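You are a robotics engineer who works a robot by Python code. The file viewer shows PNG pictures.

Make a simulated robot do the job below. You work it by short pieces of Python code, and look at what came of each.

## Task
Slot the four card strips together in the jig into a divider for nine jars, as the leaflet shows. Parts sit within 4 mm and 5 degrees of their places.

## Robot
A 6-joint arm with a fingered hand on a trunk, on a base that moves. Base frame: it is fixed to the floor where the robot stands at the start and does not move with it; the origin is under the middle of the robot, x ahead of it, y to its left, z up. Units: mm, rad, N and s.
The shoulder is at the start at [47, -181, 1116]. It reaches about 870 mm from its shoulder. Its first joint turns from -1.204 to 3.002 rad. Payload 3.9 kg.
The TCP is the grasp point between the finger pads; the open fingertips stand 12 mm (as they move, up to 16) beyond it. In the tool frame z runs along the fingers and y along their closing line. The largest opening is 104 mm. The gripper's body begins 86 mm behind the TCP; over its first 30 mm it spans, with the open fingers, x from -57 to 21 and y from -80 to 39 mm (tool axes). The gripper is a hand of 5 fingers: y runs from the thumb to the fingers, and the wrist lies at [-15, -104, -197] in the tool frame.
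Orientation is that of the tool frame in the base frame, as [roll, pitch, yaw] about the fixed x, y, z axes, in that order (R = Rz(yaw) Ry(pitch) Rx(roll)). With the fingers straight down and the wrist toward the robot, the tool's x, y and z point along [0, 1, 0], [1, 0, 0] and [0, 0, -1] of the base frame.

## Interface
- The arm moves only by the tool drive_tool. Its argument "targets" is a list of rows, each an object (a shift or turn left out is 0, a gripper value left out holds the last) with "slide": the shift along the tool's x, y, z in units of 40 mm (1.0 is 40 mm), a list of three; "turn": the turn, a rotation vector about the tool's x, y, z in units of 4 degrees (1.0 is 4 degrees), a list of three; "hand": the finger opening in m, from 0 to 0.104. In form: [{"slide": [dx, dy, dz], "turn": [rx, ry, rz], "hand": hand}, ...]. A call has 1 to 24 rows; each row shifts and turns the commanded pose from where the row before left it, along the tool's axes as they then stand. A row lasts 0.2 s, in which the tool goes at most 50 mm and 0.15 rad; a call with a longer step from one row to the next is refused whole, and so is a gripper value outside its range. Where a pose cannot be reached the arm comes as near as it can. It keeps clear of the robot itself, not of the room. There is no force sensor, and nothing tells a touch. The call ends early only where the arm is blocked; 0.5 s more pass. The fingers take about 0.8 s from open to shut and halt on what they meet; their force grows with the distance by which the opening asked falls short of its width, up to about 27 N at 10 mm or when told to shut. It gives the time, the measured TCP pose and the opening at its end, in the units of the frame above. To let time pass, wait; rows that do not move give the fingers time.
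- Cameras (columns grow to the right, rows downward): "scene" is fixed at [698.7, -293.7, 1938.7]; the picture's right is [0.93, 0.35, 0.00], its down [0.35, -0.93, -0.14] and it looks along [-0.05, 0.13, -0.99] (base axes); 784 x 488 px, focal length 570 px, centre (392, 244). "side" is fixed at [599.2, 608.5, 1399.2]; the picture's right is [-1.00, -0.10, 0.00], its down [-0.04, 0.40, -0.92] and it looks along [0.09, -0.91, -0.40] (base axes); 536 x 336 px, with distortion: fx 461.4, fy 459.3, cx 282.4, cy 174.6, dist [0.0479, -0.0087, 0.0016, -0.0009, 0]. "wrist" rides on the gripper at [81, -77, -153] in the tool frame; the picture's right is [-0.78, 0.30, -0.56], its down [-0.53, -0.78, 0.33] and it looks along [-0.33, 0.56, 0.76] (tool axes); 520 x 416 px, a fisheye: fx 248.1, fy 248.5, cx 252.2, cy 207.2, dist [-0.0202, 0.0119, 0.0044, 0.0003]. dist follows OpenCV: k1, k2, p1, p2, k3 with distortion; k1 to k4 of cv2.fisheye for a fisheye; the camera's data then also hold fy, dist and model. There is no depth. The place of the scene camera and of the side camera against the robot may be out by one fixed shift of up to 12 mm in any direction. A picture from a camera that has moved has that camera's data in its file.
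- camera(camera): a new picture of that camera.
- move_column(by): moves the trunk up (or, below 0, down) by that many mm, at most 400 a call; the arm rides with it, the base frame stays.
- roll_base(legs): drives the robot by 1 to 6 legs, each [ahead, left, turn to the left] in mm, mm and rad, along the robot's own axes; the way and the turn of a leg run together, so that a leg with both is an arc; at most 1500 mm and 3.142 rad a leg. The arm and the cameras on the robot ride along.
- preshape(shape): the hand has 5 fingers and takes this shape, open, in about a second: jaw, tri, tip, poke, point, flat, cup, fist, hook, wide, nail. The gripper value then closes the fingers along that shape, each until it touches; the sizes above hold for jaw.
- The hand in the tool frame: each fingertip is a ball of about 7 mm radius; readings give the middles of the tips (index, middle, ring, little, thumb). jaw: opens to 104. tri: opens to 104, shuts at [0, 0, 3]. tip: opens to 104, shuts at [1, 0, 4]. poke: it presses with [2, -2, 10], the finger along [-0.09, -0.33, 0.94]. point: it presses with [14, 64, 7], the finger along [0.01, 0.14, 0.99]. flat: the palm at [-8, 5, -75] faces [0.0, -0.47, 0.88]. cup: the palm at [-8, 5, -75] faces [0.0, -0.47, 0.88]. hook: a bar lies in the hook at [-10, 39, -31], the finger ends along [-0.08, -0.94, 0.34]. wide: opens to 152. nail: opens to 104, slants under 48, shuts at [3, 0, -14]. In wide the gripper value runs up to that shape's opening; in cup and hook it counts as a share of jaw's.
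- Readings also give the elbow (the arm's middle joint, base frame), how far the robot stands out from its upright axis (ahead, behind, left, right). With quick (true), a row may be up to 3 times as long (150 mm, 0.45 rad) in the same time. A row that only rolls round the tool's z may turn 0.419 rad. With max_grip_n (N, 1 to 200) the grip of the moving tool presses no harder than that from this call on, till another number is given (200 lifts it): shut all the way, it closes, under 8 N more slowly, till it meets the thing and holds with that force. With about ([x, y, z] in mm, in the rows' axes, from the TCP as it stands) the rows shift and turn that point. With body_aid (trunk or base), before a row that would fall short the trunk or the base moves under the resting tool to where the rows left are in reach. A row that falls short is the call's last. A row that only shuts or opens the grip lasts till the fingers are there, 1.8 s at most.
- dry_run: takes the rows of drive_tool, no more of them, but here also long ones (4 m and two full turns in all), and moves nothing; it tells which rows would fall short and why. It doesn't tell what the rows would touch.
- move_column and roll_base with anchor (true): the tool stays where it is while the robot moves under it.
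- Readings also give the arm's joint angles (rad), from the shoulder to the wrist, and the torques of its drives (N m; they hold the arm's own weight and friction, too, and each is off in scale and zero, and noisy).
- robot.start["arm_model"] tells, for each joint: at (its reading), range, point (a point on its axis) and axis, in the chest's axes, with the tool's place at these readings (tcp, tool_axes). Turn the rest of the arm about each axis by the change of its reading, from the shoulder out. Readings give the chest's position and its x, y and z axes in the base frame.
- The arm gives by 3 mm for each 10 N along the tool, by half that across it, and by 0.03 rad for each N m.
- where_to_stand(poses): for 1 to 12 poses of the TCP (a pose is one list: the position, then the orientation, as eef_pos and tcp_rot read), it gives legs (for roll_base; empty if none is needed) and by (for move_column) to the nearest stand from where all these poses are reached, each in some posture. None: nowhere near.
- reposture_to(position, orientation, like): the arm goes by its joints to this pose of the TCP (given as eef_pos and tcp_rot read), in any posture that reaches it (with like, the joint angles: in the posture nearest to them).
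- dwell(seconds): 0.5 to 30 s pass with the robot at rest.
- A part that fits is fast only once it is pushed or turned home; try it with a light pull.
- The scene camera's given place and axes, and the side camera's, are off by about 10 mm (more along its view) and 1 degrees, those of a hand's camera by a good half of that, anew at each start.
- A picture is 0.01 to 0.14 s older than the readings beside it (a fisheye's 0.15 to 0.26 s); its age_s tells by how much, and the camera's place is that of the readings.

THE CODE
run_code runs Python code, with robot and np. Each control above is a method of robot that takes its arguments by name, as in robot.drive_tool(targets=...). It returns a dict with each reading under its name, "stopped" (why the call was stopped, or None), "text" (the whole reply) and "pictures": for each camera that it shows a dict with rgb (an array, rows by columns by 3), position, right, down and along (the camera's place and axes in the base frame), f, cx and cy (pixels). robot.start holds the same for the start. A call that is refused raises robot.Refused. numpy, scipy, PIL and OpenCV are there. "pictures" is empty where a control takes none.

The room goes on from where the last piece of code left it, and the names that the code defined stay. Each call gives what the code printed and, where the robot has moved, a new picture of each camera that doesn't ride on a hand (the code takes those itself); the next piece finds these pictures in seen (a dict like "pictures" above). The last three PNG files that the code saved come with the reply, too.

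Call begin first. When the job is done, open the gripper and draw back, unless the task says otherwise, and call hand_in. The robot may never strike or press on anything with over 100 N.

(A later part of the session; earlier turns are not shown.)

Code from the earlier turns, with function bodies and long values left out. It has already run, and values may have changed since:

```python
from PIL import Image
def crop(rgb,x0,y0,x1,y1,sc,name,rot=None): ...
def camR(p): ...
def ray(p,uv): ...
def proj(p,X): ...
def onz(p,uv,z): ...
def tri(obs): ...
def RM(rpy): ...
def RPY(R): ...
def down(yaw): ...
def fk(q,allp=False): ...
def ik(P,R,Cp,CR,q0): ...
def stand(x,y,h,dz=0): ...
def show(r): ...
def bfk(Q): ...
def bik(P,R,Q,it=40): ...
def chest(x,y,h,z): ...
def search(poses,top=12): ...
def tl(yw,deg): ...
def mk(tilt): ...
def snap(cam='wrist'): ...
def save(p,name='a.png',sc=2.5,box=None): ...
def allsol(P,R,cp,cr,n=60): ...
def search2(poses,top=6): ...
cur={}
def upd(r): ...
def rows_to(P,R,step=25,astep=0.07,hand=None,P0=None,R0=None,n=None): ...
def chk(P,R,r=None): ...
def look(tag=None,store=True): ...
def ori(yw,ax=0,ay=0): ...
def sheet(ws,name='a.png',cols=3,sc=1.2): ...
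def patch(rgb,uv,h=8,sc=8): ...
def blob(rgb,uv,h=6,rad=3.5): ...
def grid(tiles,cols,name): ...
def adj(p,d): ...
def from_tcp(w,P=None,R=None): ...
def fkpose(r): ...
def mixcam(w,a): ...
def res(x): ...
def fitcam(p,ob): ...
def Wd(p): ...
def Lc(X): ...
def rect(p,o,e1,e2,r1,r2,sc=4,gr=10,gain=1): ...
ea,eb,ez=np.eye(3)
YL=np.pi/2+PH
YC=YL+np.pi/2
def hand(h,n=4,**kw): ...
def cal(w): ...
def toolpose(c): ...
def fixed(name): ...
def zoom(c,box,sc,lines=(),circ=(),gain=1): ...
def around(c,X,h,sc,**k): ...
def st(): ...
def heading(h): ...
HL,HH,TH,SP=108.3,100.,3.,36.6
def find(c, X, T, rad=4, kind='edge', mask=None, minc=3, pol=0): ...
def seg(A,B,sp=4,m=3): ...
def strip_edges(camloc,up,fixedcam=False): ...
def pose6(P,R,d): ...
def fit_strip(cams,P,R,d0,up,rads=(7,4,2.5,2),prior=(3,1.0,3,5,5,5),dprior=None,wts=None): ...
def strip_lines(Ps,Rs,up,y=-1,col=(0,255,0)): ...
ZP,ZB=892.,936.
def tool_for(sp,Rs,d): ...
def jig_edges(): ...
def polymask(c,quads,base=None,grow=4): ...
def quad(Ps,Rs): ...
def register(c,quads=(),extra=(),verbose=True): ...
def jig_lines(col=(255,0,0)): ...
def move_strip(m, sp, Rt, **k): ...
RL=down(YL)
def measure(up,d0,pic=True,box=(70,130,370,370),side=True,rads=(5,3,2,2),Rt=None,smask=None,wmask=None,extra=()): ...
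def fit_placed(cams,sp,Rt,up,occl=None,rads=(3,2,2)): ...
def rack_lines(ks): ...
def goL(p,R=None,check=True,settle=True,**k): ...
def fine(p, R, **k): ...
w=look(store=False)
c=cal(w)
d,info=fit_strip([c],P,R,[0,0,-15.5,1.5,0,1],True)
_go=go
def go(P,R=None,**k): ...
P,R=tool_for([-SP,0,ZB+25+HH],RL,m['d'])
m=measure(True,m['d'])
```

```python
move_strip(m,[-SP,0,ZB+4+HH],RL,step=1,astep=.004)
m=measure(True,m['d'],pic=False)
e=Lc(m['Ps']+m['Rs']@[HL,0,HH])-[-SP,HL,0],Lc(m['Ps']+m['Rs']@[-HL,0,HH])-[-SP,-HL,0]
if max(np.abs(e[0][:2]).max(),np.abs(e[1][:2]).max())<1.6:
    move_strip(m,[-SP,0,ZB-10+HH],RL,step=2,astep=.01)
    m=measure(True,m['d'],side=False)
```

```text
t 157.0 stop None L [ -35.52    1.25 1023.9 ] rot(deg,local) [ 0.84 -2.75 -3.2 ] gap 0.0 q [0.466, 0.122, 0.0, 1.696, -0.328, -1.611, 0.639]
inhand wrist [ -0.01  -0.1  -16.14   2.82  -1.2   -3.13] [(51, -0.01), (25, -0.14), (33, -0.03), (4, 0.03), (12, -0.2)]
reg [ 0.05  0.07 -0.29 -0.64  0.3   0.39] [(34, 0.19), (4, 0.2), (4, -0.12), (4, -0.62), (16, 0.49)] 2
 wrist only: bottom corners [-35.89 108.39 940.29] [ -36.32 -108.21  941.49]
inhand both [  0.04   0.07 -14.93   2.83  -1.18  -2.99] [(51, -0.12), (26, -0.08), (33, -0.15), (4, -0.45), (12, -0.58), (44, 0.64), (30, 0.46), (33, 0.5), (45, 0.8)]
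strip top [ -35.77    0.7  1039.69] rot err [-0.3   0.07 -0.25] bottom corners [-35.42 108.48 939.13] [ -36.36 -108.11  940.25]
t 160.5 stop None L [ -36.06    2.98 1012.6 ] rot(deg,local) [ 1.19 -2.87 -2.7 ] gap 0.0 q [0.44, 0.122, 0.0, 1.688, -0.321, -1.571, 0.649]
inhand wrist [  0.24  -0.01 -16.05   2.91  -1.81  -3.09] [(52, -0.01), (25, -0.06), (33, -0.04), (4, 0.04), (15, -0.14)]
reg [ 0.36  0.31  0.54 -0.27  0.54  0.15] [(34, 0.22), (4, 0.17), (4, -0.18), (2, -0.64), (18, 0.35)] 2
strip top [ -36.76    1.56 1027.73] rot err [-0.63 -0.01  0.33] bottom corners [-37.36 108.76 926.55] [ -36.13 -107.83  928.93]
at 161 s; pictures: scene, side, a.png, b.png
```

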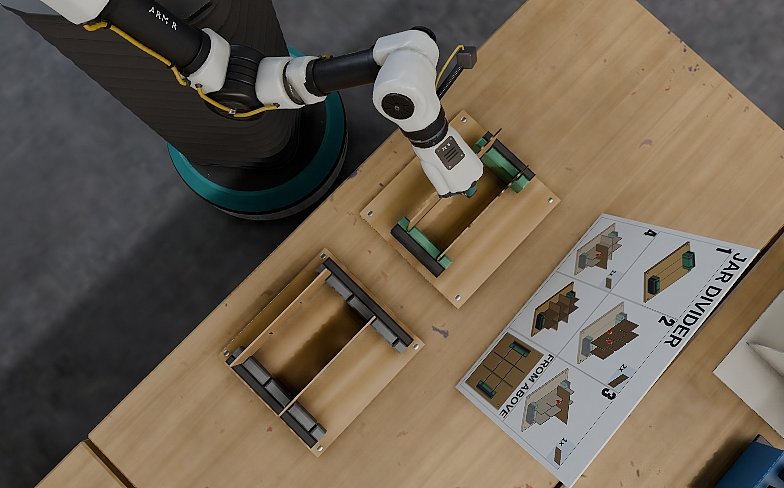

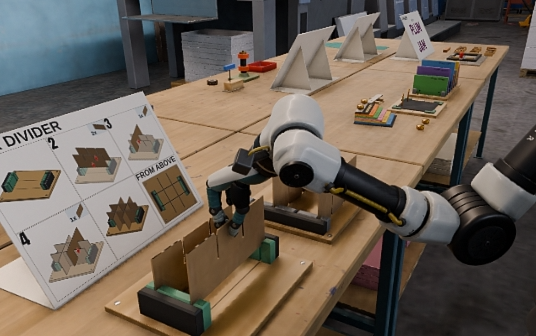

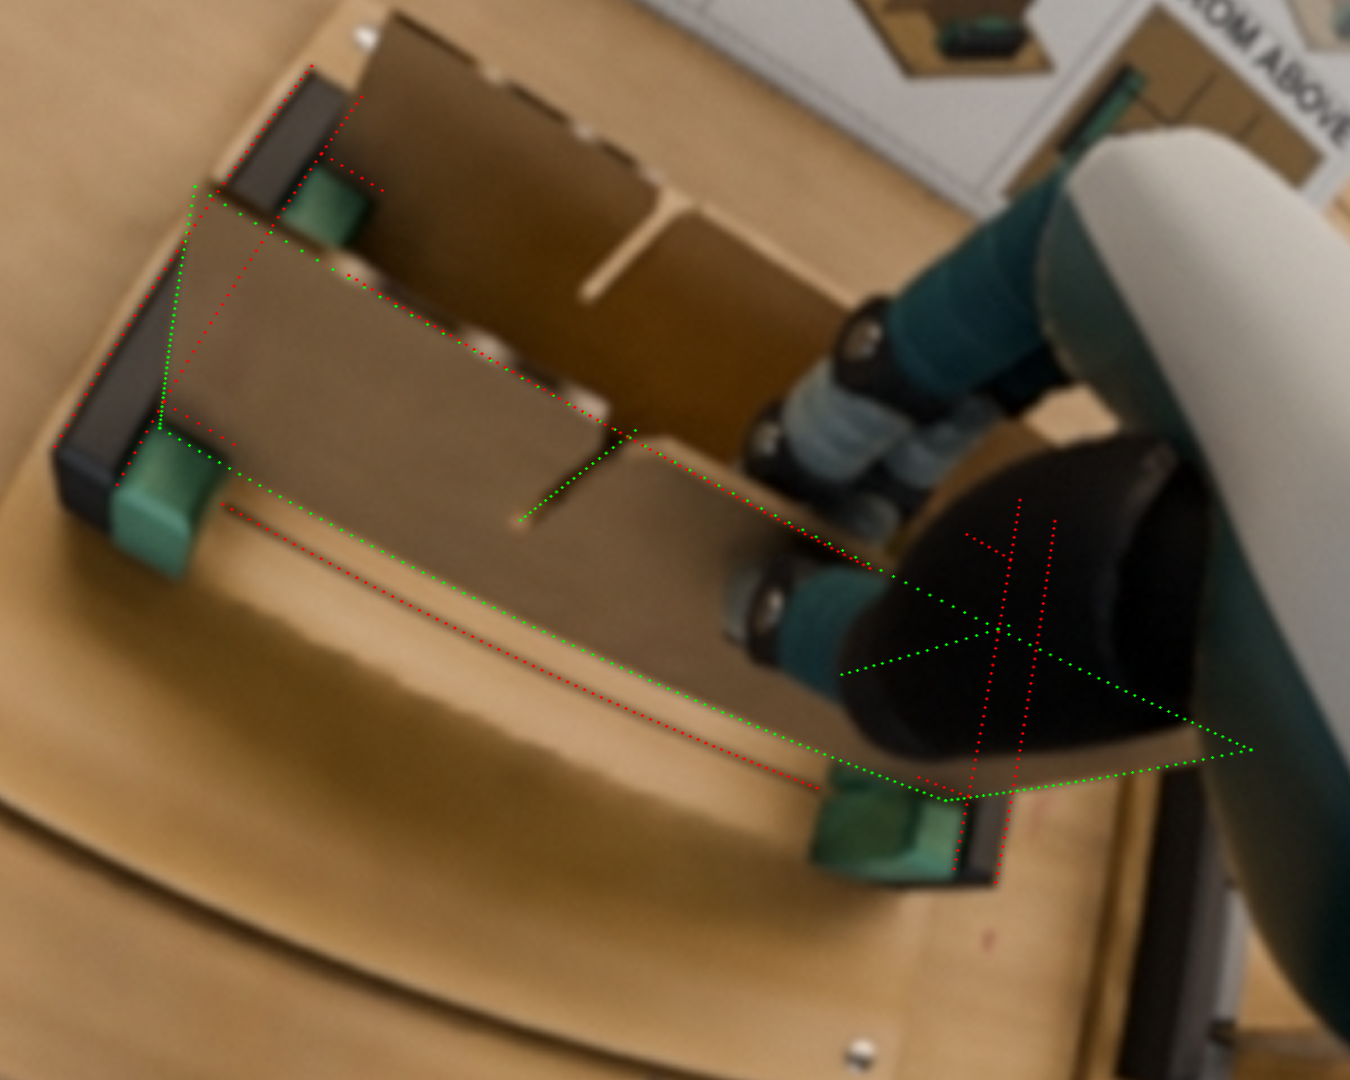

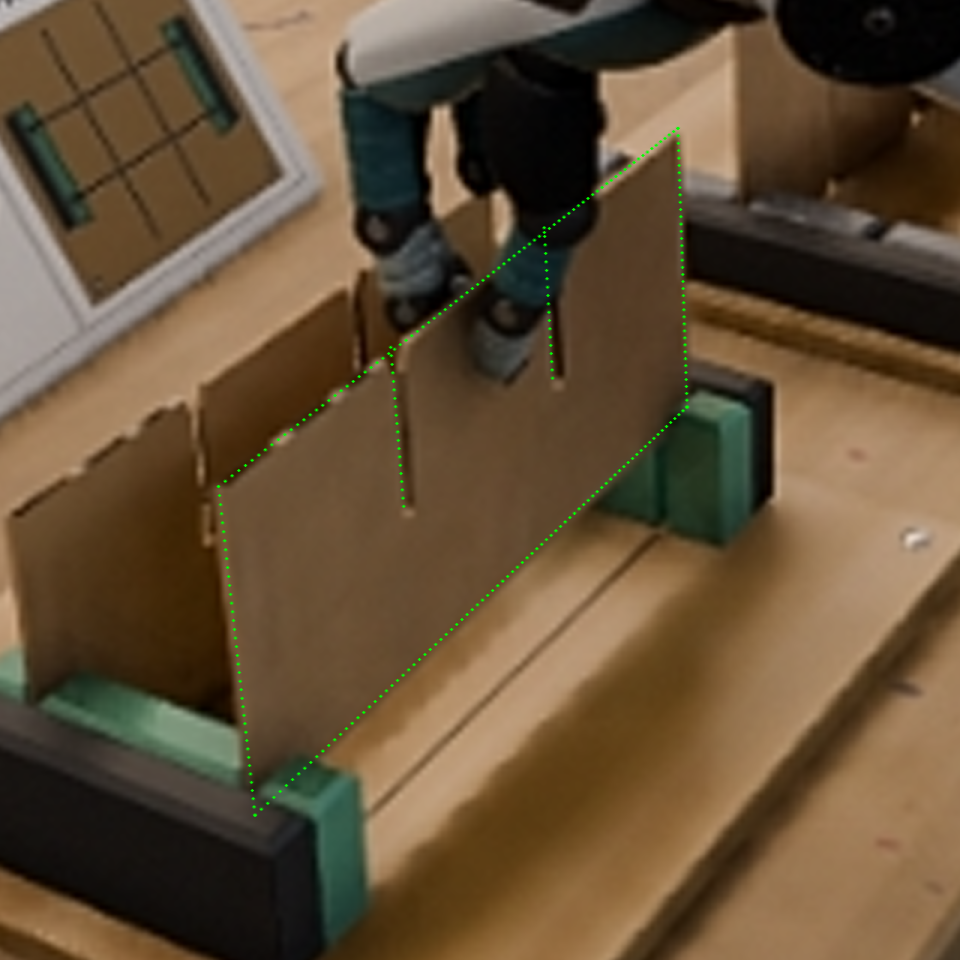

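```python
move_strip(m,[-SP,0.2,ZP-1+HH],RL,step=3,astep=.01)
m=measure(True,m['d'],side=False,rads=(2.5,2))
```

```text
t 164.4 stop None L [-35.49   0.18 977.1 ] rot(deg,local) [ 2.1  -2.79 -3.23] gap 0.0 q [0.386, 0.126, 0.0, 1.644, -0.316, -1.478, 0.703]
inhand wrist [  0.88   0.25 -15.73   2.68  -2.4   -3.08] [(47, -0.03), (20, -0.05), (24, -0.02), (4, 0.22), (16, -0.17)]
reg [-0.5   0.59 -0.57 -0.79 -0.07 -0.33] [(4, 0.26), (4, -0.12), (4, -0.26), (6, -0.49), (25, 0.6)] 2
strip top [-37.1   -0.06 993.06] rot err [-0.33 -0.05 -0.21] bottom corners [-36.61 107.66 892.44] [ -37.41 -108.94  893.68]
at 165 s; pictures: scene, side, a.png, b.png
```

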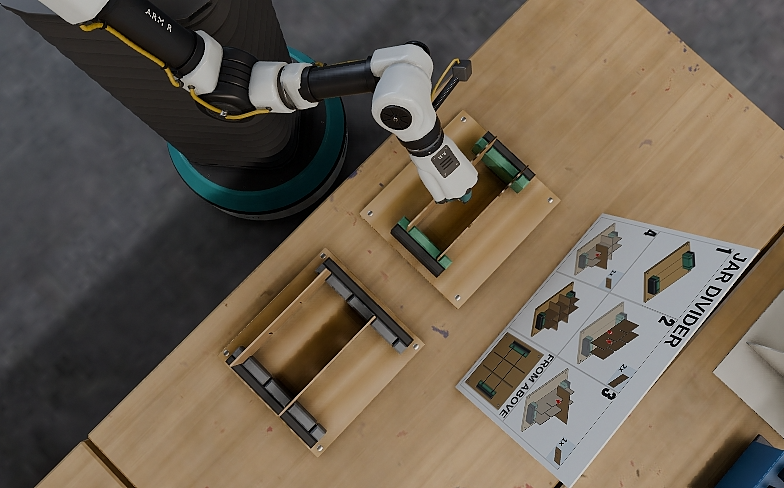

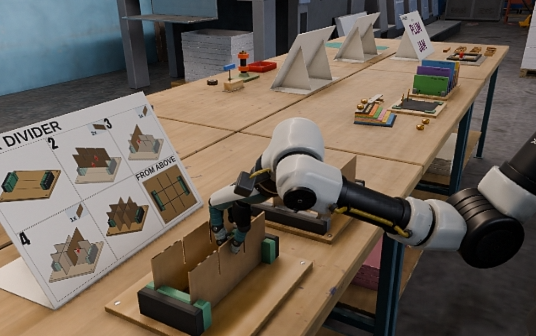

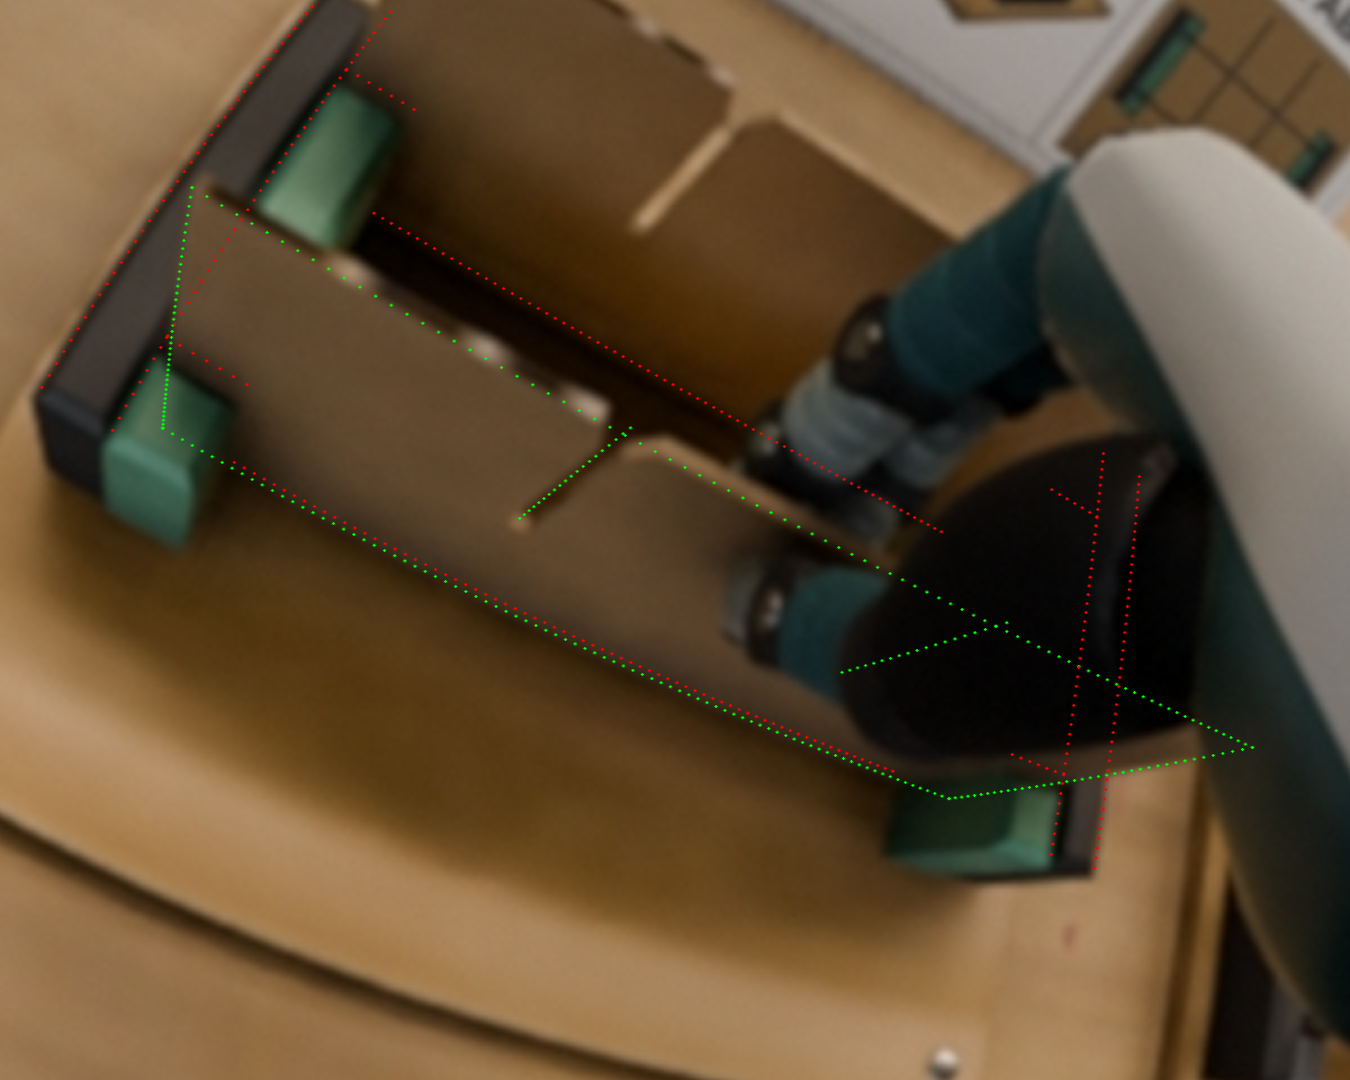

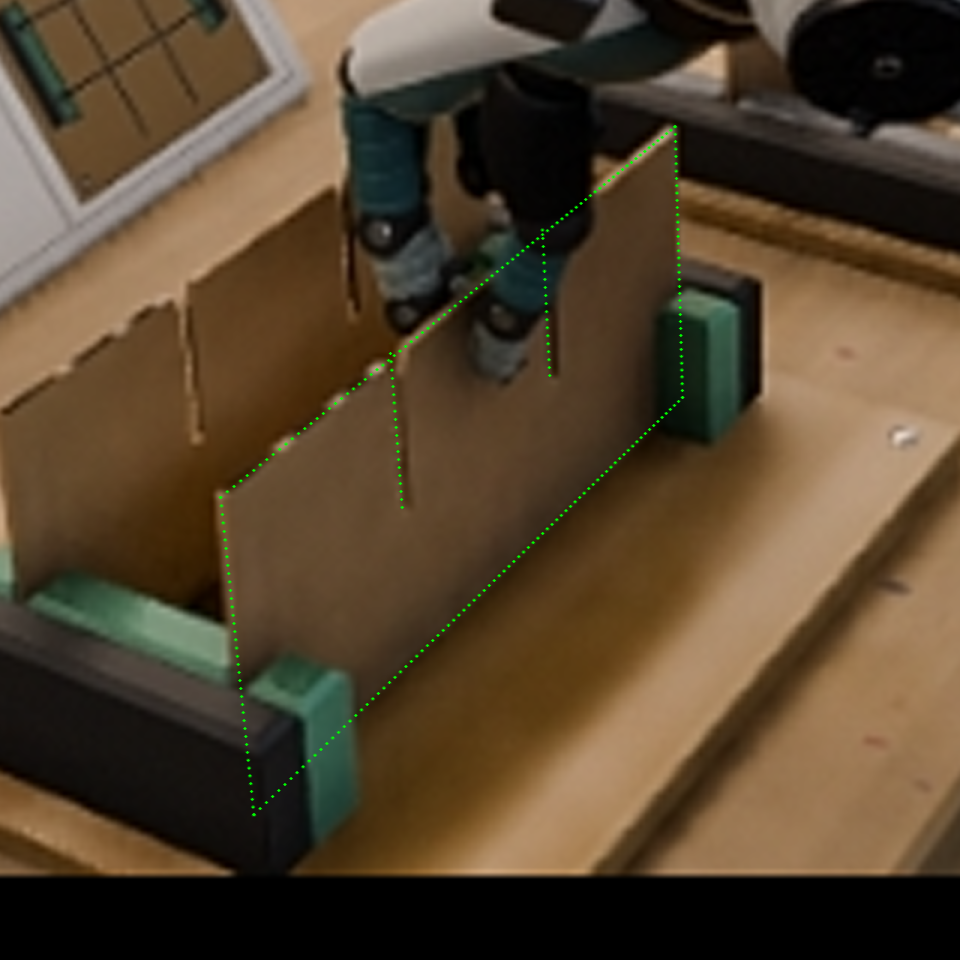

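```python
goL(Lc(cur['P'])+[0,0,-1.5],step=1,settle=False)
r=hand(0.010,3);r=hand(0.024,3);print(r['finger_gap'])
goL(Lc(cur['P'])+[0,0,35],step=8)
placed=[(Wd([SP,0,ZP+HH]),RL),(Wd([-SP,0,ZP+HH]),RL)]
V=[]
RC=down(YC)
for p,R in (([-20,-50,1050],RL),([40,-50,1060],down(YL+.8)),([20,36,1060],RC)):
    goL(p,R,step=15);w=look();V.append(register(cal(w),[quad(*q) for q in placed]))
scn=fixed('scene')
grid([rect(c,[0,0,992],ea,eb,(-55,55),(-120,120),4.5) for c in V],3,'a.png')
grid([rect(c,[a,0,0],eb,ez,(-120,120),(930,1000),6,gain=1.3) for c,a in ((V[0],-SP-1.5),(V[0],SP-1.5),(V[1],SP-1.5))],1,'b.png')
```

```text
t 165.4 stop None L [-36.38  -0.54 976.8 ] rot(deg,local) [ 1.98 -3.01 -3.18] gap 0.0 q [0.384, 0.127, 0.0, 1.644, -0.316, -1.477, 0.703]
24.0
t 169.9 stop None L [ -35.54    0.04 1008.6 ] rot(deg,local) [ 2.1  -2.84 -3.18] gap 24.0 q [0.429, 0.131, 0.0, 1.691, -0.309, -1.567, 0.668]
t 171.8 stop None L [ -21.19  -48.24 1050.6 ] rot(deg,local) [-0.17 -0.03  0.08] gap 24.0 q [0.466, 0.321, 0.0, 1.777, -0.089, -1.724, 0.6]
reg [ 0.41 -0.57 -0.58 -0.33  0.9   0.8 ] [(3, 0.39), (4, 0.23), (4, -0.2), (4, -0.27), (14, -0.81), (22, 0.67)] 3
t 175.6 stop None L [  39.52  -50.95 1059.4 ] rot(deg,local) [ 0.14 -0.04 45.8 ] gap 24.0 q [0.578, 0.614, 0.0, 1.553, 0.668, -1.487, -0.089]
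reg [ 0.68  0.    0.02  0.14  0.3  -0.07] [(3, 0.26), (15, 0.38), (23, -0.34), (4, -0.36), (17, -0.34), (19, 0.42)] 4
t 179.4 stop None L [  21.45   34.75 1059.4 ] rot(deg,local) [-0.03  0.23 -0.36] gap 24.0 q [0.904, 0.436, 0.0, 1.136, 0.857, -1.693, -0.885]
reg [ 0.95  0.43  0.14  0.44  0.6  -1.04] [(4, 0.29), (17, 0.56), (22, -0.58), (3, -0.17), (18, -0.54), (18, 0.45)] 3
at 180 s; pictures: scene, side, a.png, b.png
```

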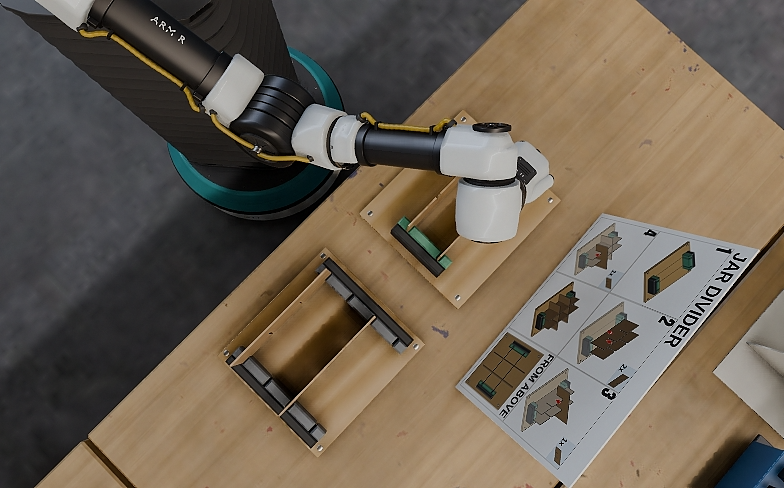

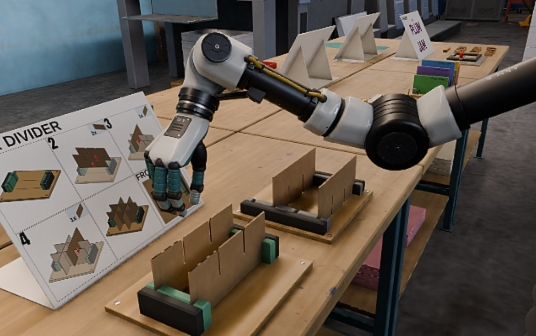

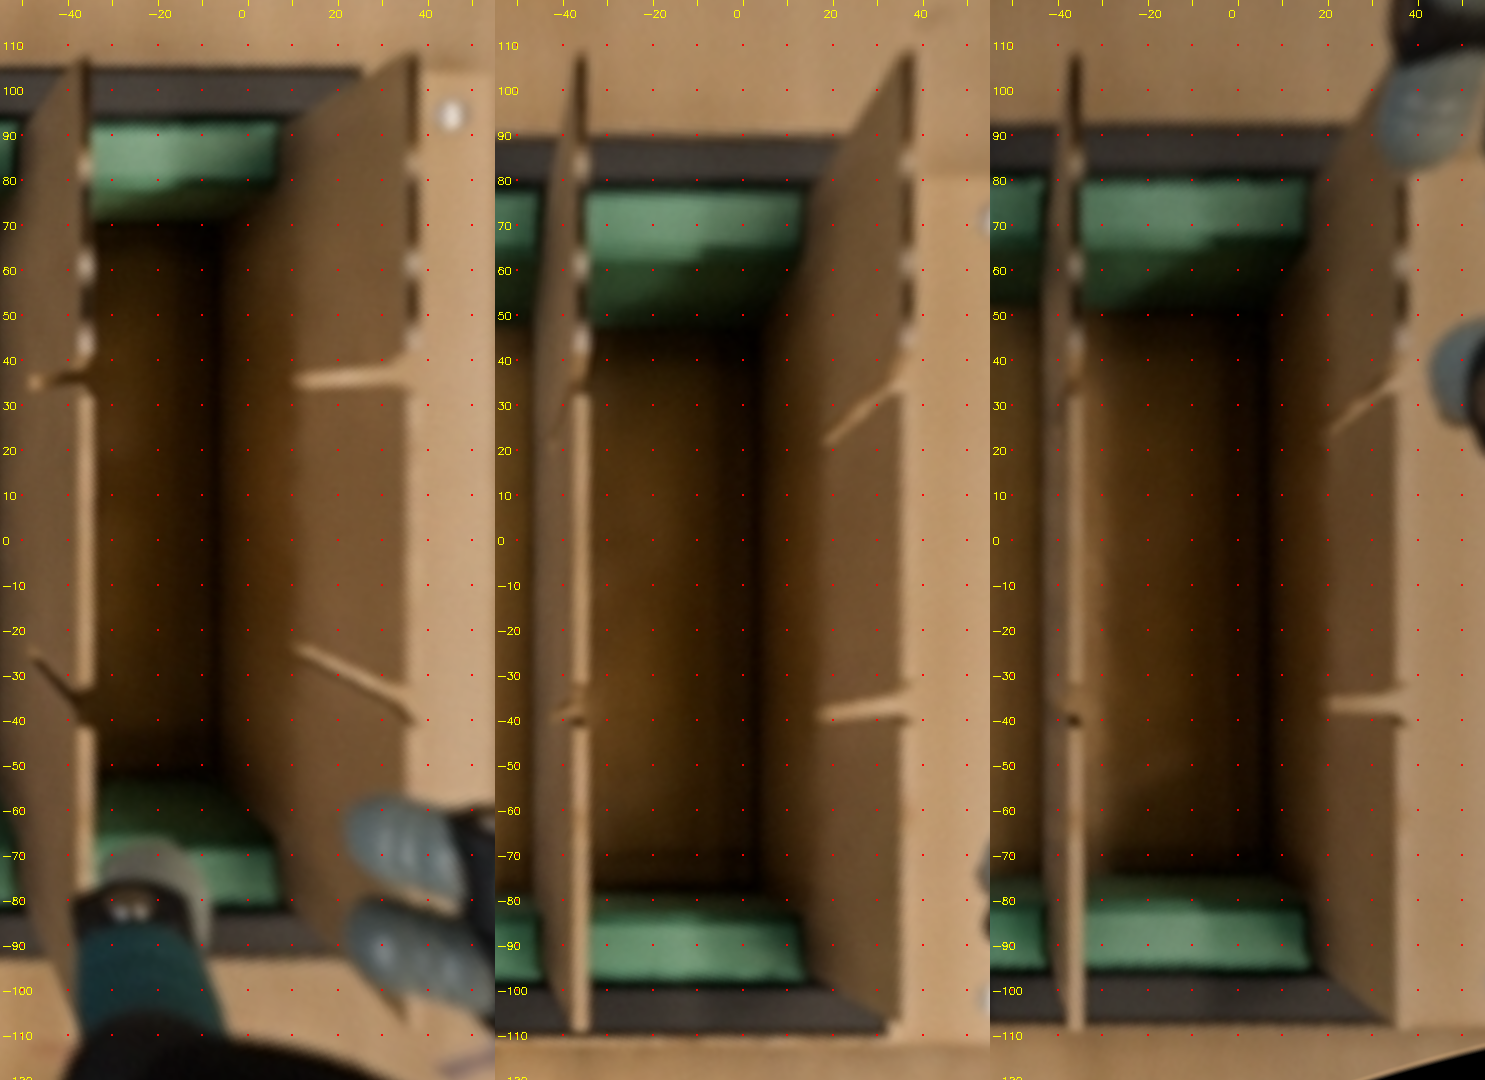

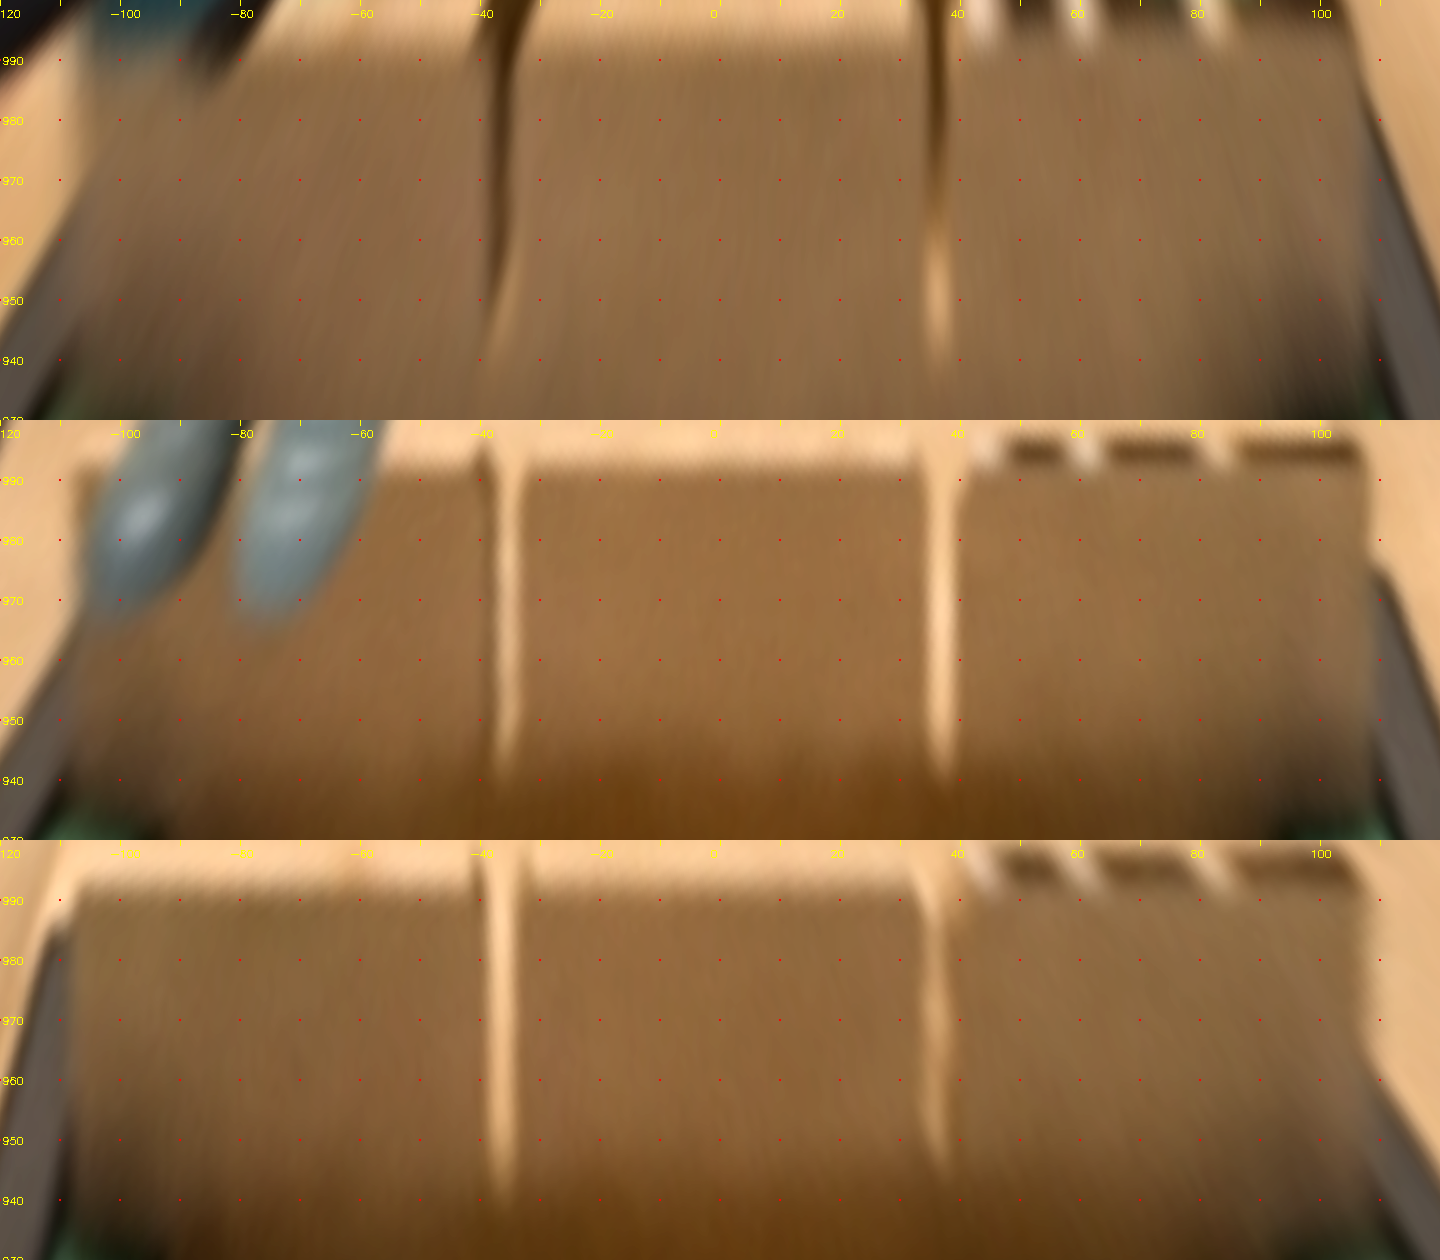

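```python
goL([30,-130,1080],RL,step=20)
heading(-0.15);upd(robot.dwell(seconds=0.5))
goL([26.5,-360,1040],RL,step=25)
fine([26.5,-360,1008],RL,step=10)
w=look(store=False);c=cal(w);P,R=toolpose(c);print(Lc(P))
Image.fromarray(zoom(c,(60,100,420,416),3.5,lines=rack_lines([0,2]))).save('a.png')
```

```text
t 185.3 stop None L [  31.08 -129.32 1080.5 ] rot(deg,local) [-0.11 -0.61  0.03] gap 24.0 q [0.447, 0.653, 0.0, 1.747, 0.239, -1.663, 0.668]
[121.4, 136.5, -0.145]
t 189.5 stop None L [  30.68 -128.4  1081.1 ] rot(deg,local) [-0.28 -0.44  0.43] gap 24.0 q [0.862, -0.072, 0.0, 1.248, -0.232, -1.477, 0.243]
t 193.1 stop None L [  27.18 -361.32 1039.8 ] rot(deg,local) [-0.11 -0.26  0.03] gap 24.0 q [0.674, 0.463, 0.0, 1.358, 0.302, -1.405, 0.141]
t 195.2 stop None L [  26.55 -359.86 1007.7 ] rot(deg,local) [-0.11 -0.09 -0.03] gap 24.0 q [0.639, 0.445, 0.0, 1.316, 0.29, -1.332, 0.14]
[  27.03 -359.97 1007.97]
at 196 s; pictures: scene, side, a.png
```

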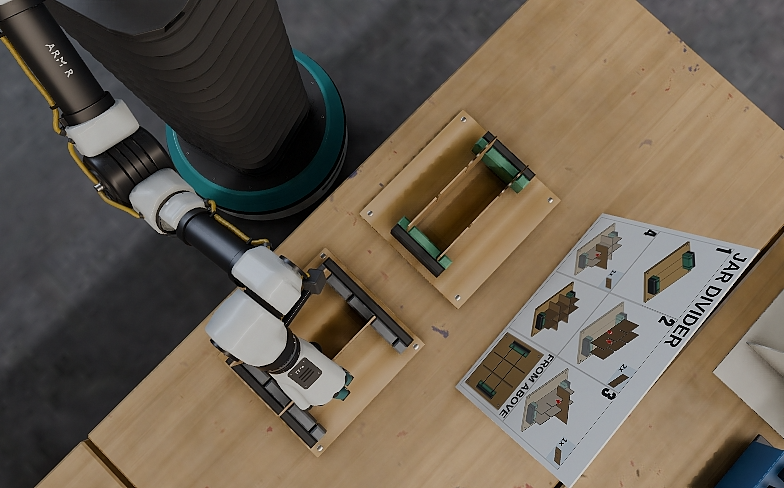

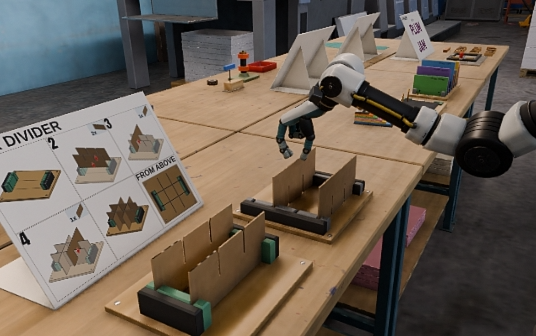

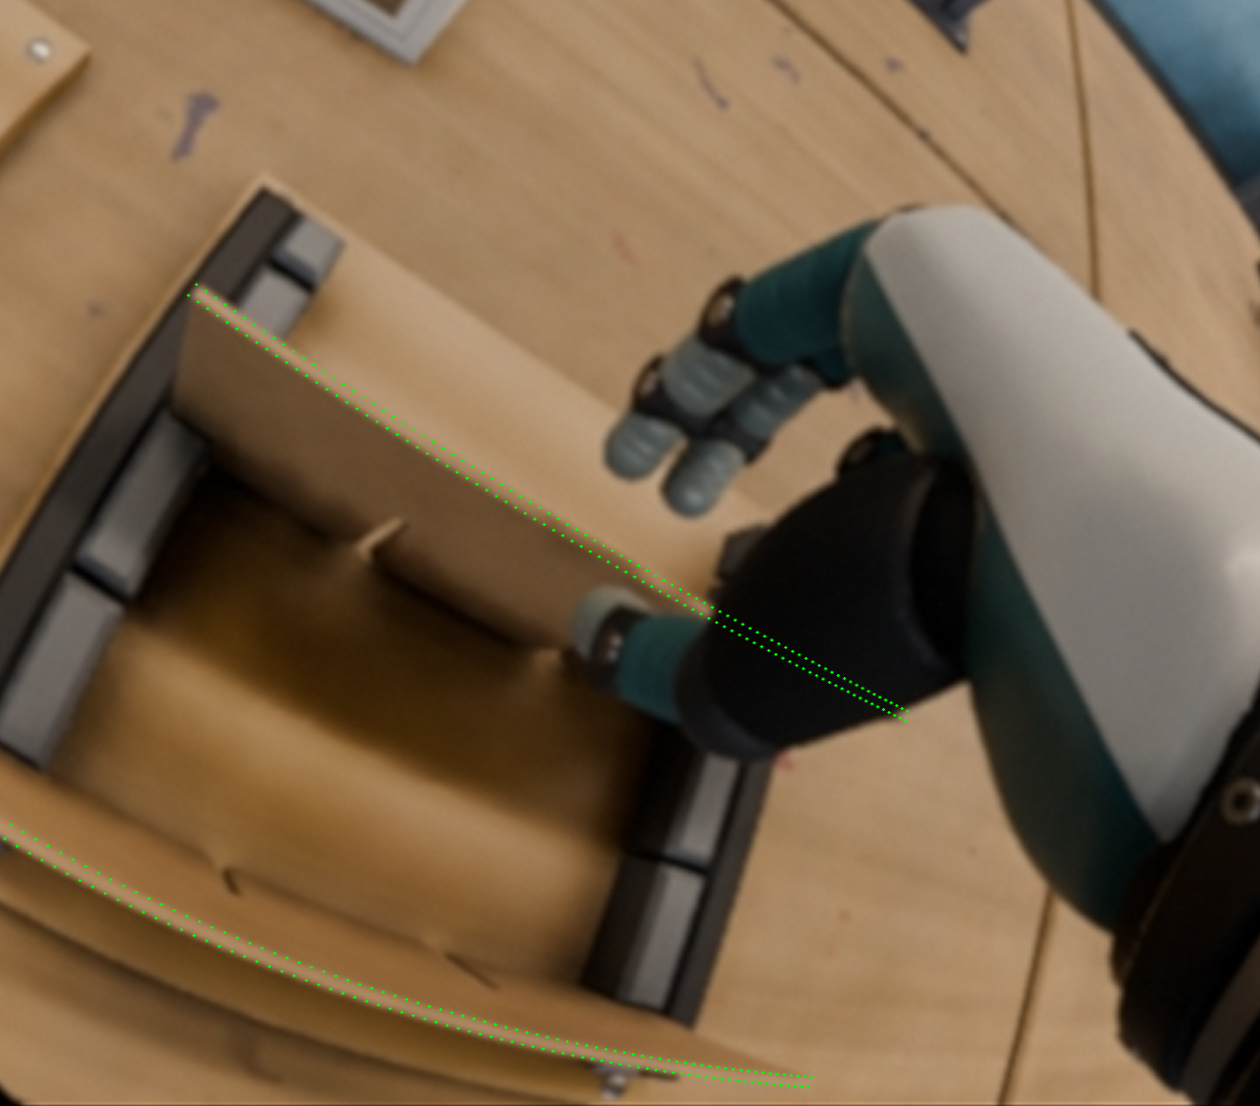

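```python
fine([26.5,-360,977],RL,step=7)
r=hand(0.012,2)
r=hand(0.0,4,max_grip_n=15);print(r['finger_gap'],r['fingertips']);st()
goL(Lc(cur['P'])+[0,0,45],step=5,settle=False)
goL([26.5,-360,1110],RL,step=12)
w=look(store=False);c=cal(w);P,R=toolpose(c)
d,info=fit_strip([c],P,R,[0,0,-15.5,2,0,0],False,rads=(9,5,3,2,2));print(d,info)
sl=strip_lines(*pose6(P,R,d),False)
Image.fromarray(zoom(c,(90,140,360,330),5,lines=sl)).save('a.png')
Image.fromarray(around(fixed('side'),P-[0,0,40],45,10,lines=sl)).save('b.png')
```

```text
t 198.4 stop None L [  26.09 -360.06  977.5 ] rot(deg,local) [ 0.    0.03 -0.03] gap 24.0 q [0.607, 0.431, 0.0, 1.269, 0.284, -1.257, 0.133]
0.1 [[8.8, 7.1, 4.0], [-9.6, 6.9, 4.3], [-24.0, -7.7, -62.3], [-36.2, -8.5, -66.9], [0.7, -6.5, 2.6]]
t 201.4 stop None L [  26.05 -359.96  977.4 ] rot(deg,local) [-0.   -0.09 -0.03] gap 0.1 q [0.606, 0.431, 0.0, 1.269, 0.284, -1.255, 0.134]
t 203.8 stop None L [  27.14 -358.72 1022.7 ] rot(deg,local) [-0.   -0.09 -0.03] gap 0.1 q [0.653, 0.452, 0.0, 1.339, 0.297, -1.37, 0.141]
t 206.3 stop None L [  26.02 -361.4  1109.2 ] rot(deg,local) [ 0.17  0.15 -0.03] gap 0.1 q [0.787, 0.482, 0.0, 1.407, 0.314, -1.571, 0.138]
[ -1.12   0.25 -15.09   1.96   0.5   -4.54] [(11, 0.09), (15, -0.08), (16, -0.02), (17, -0.01), (33, -0.0), (23, 0.0)]
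at 207 s; pictures: scene, side, a.png, b.png
```

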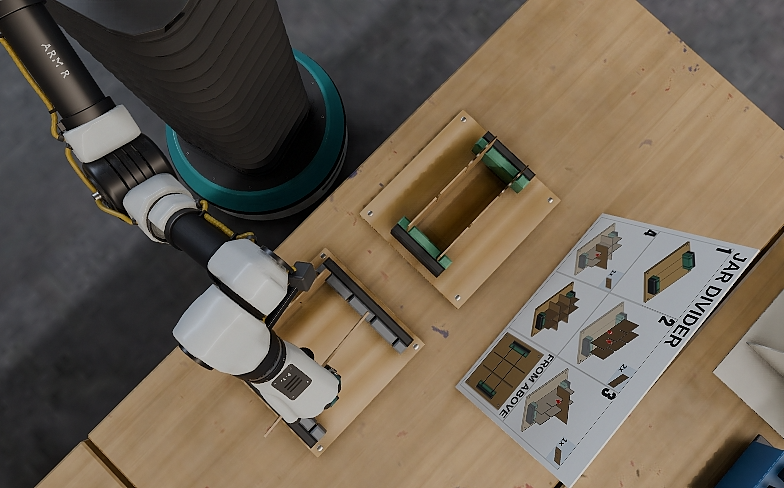

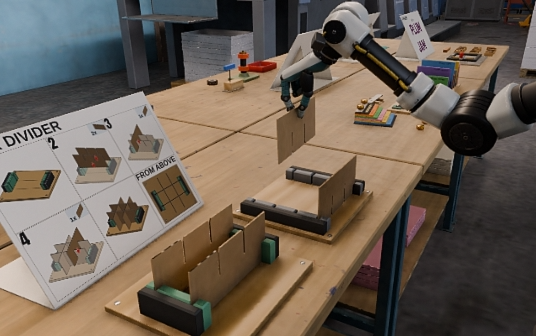

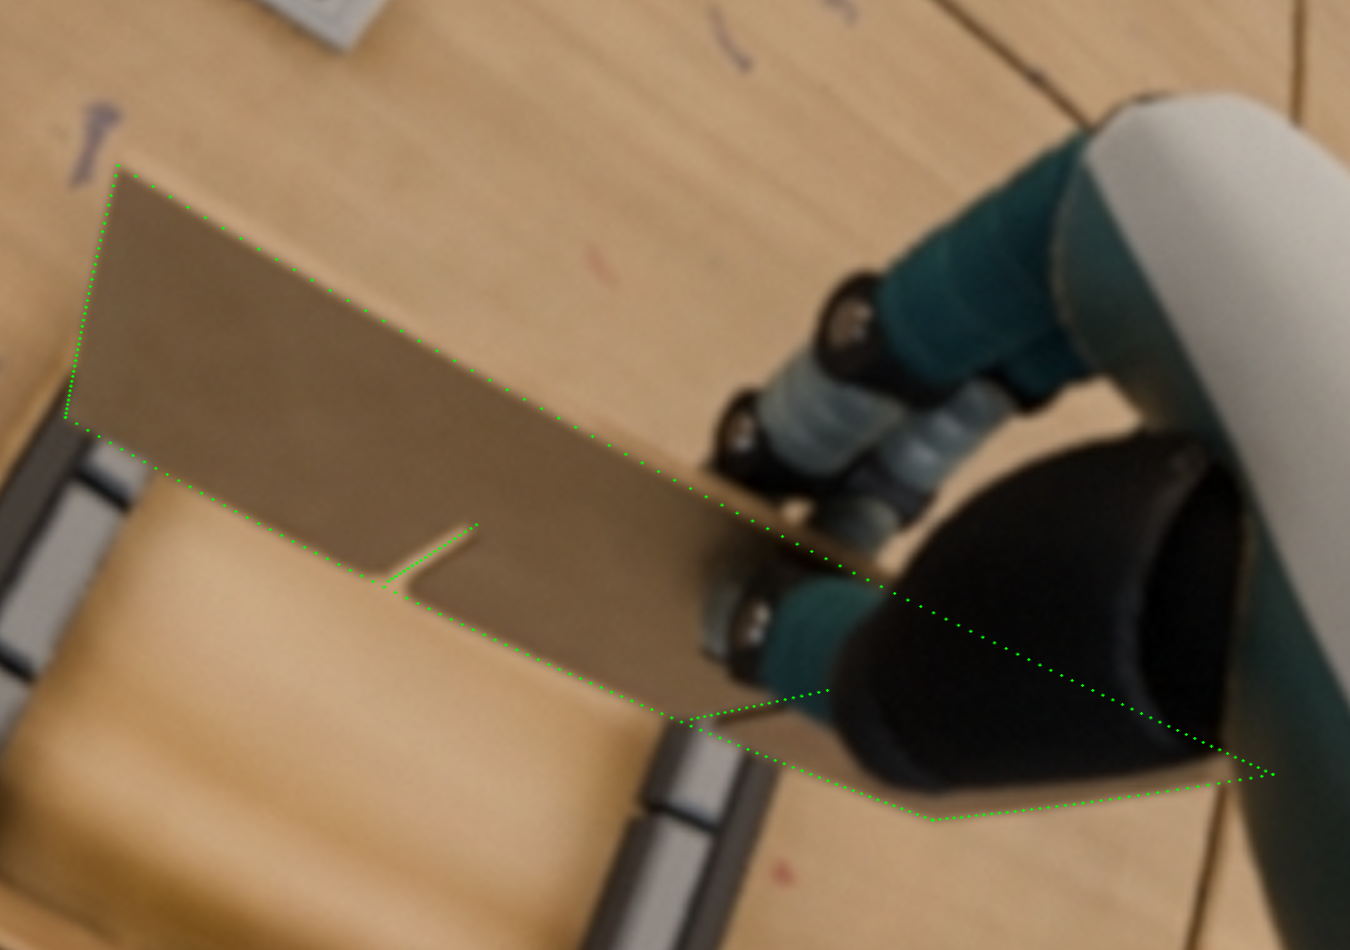

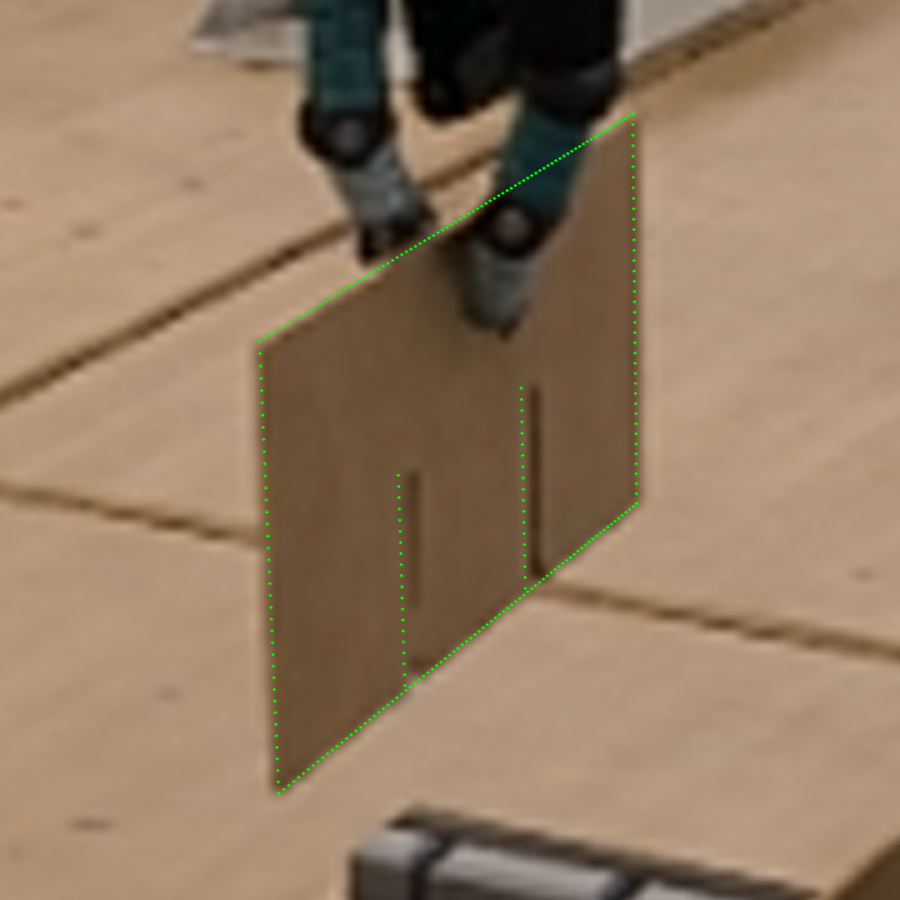

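```python
goL([20,-130,1112],step=20)
heading(0.38);upd(robot.dwell(seconds=0.5))
P,R=tool_for([0,SP,992+35+HH],RC,d)
print(robot.dry_run(targets=rows_to(P,R,n=6)+rows_to(P-[0,0,140],R,P0=P,R0=R,n=4))['text'][:300])
print(chk(P,R),chk(P-[0,0,140],R))
goL(Lc(P),R,step=12,astep=.05)
def long_edges():
    E=[]
    for a in (-SP,SP):
        for b0,b1 in ((-HL,-SP-6),(-SP+6,SP-6)): E.append((*seg([a-TH/2,b0,992],[a-TH/2,b1,992]),'edge'))
    return E
m=measure(False,d,Rt=RC,box=(60,110,380,400))
```

```text
t 210.2 stop None L [  21.12 -128.74 1113.5 ] rot(deg,local) [0.06 0.26 0.14] gap 0.1 q [0.894, -0.077, 0.0, 1.312, -0.234, -1.581, 0.232]
[121.0, 133.8, 0.379]
t 214.9 stop None L [  18.71 -131.21 1112.3 ] rot(deg,local) [ 0.11  0.26 -0.09] gap 0.1 q [0.272, 0.991, 0.0, 1.911, 0.532, -1.67, 0.946]
every row is in reach
fingertips at the last pose, as now bent (base frame): [[775.0, -10.0, 968.0], [791.0, -17.0, 968.0], [798.0, -36.0, 1037.0], [807.0, -43.0, 1042.0], [777.0, -25.0, 969.0]]
(np.True_, array([ 0.75,  0.63,  1.48,  1.04, -1.7 , -0.58]), np.float64(0.0), np.float64(0.31), 38) (np.True_, array([ 0.57,  0.56,  1.33,  0.98, -1.44, -0.78]), np.float64(0.0), np.float64(0.53), 42)
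t 222.9 stop None L [  -0.07   37.83 1111.1 ] rot(deg,local) [ 1.98 -0.2  -4.77] gap 0.1 q [0.754, 0.627, 0.0, 1.487, 1.035, -1.709, -0.574]
inhand wrist [ -4.98   5.62 -15.41   4.84   2.73  -6.5 ] [(4, -1.12), (8, 0.66), (1, 0.04), (33, -0.09), (14, 0.01)]
reg [ 0.02  0.25 -0.36 -0.24 -0.26 -0.38] [(3, 0.12), (13, 0.42), (22, -0.29)] 2
 wrist only: bottom corners [-108.71   34.52 1033.18] [ 107.54   41.01 1022.8 ]
inhand both [ -4.51   6.38 -15.22   5.57   2.08  -6.04] [(3, -1.3), (9, 0.49), (1, -0.16), (32, -0.38), (16, 0.19), (7, 0.07), (9, 0.46), (15, -0.78), (20, -0.76), (25, -0.1)]
strip top [   3.65   43.41 1127.6 ] rot err [-3.49  2.1   1.31] bottom corners [-108.13   34.93 1031.88] [ 108.27   39.65 1023.81]
at 223 s; pictures: scene, side, a.png, b.png
```

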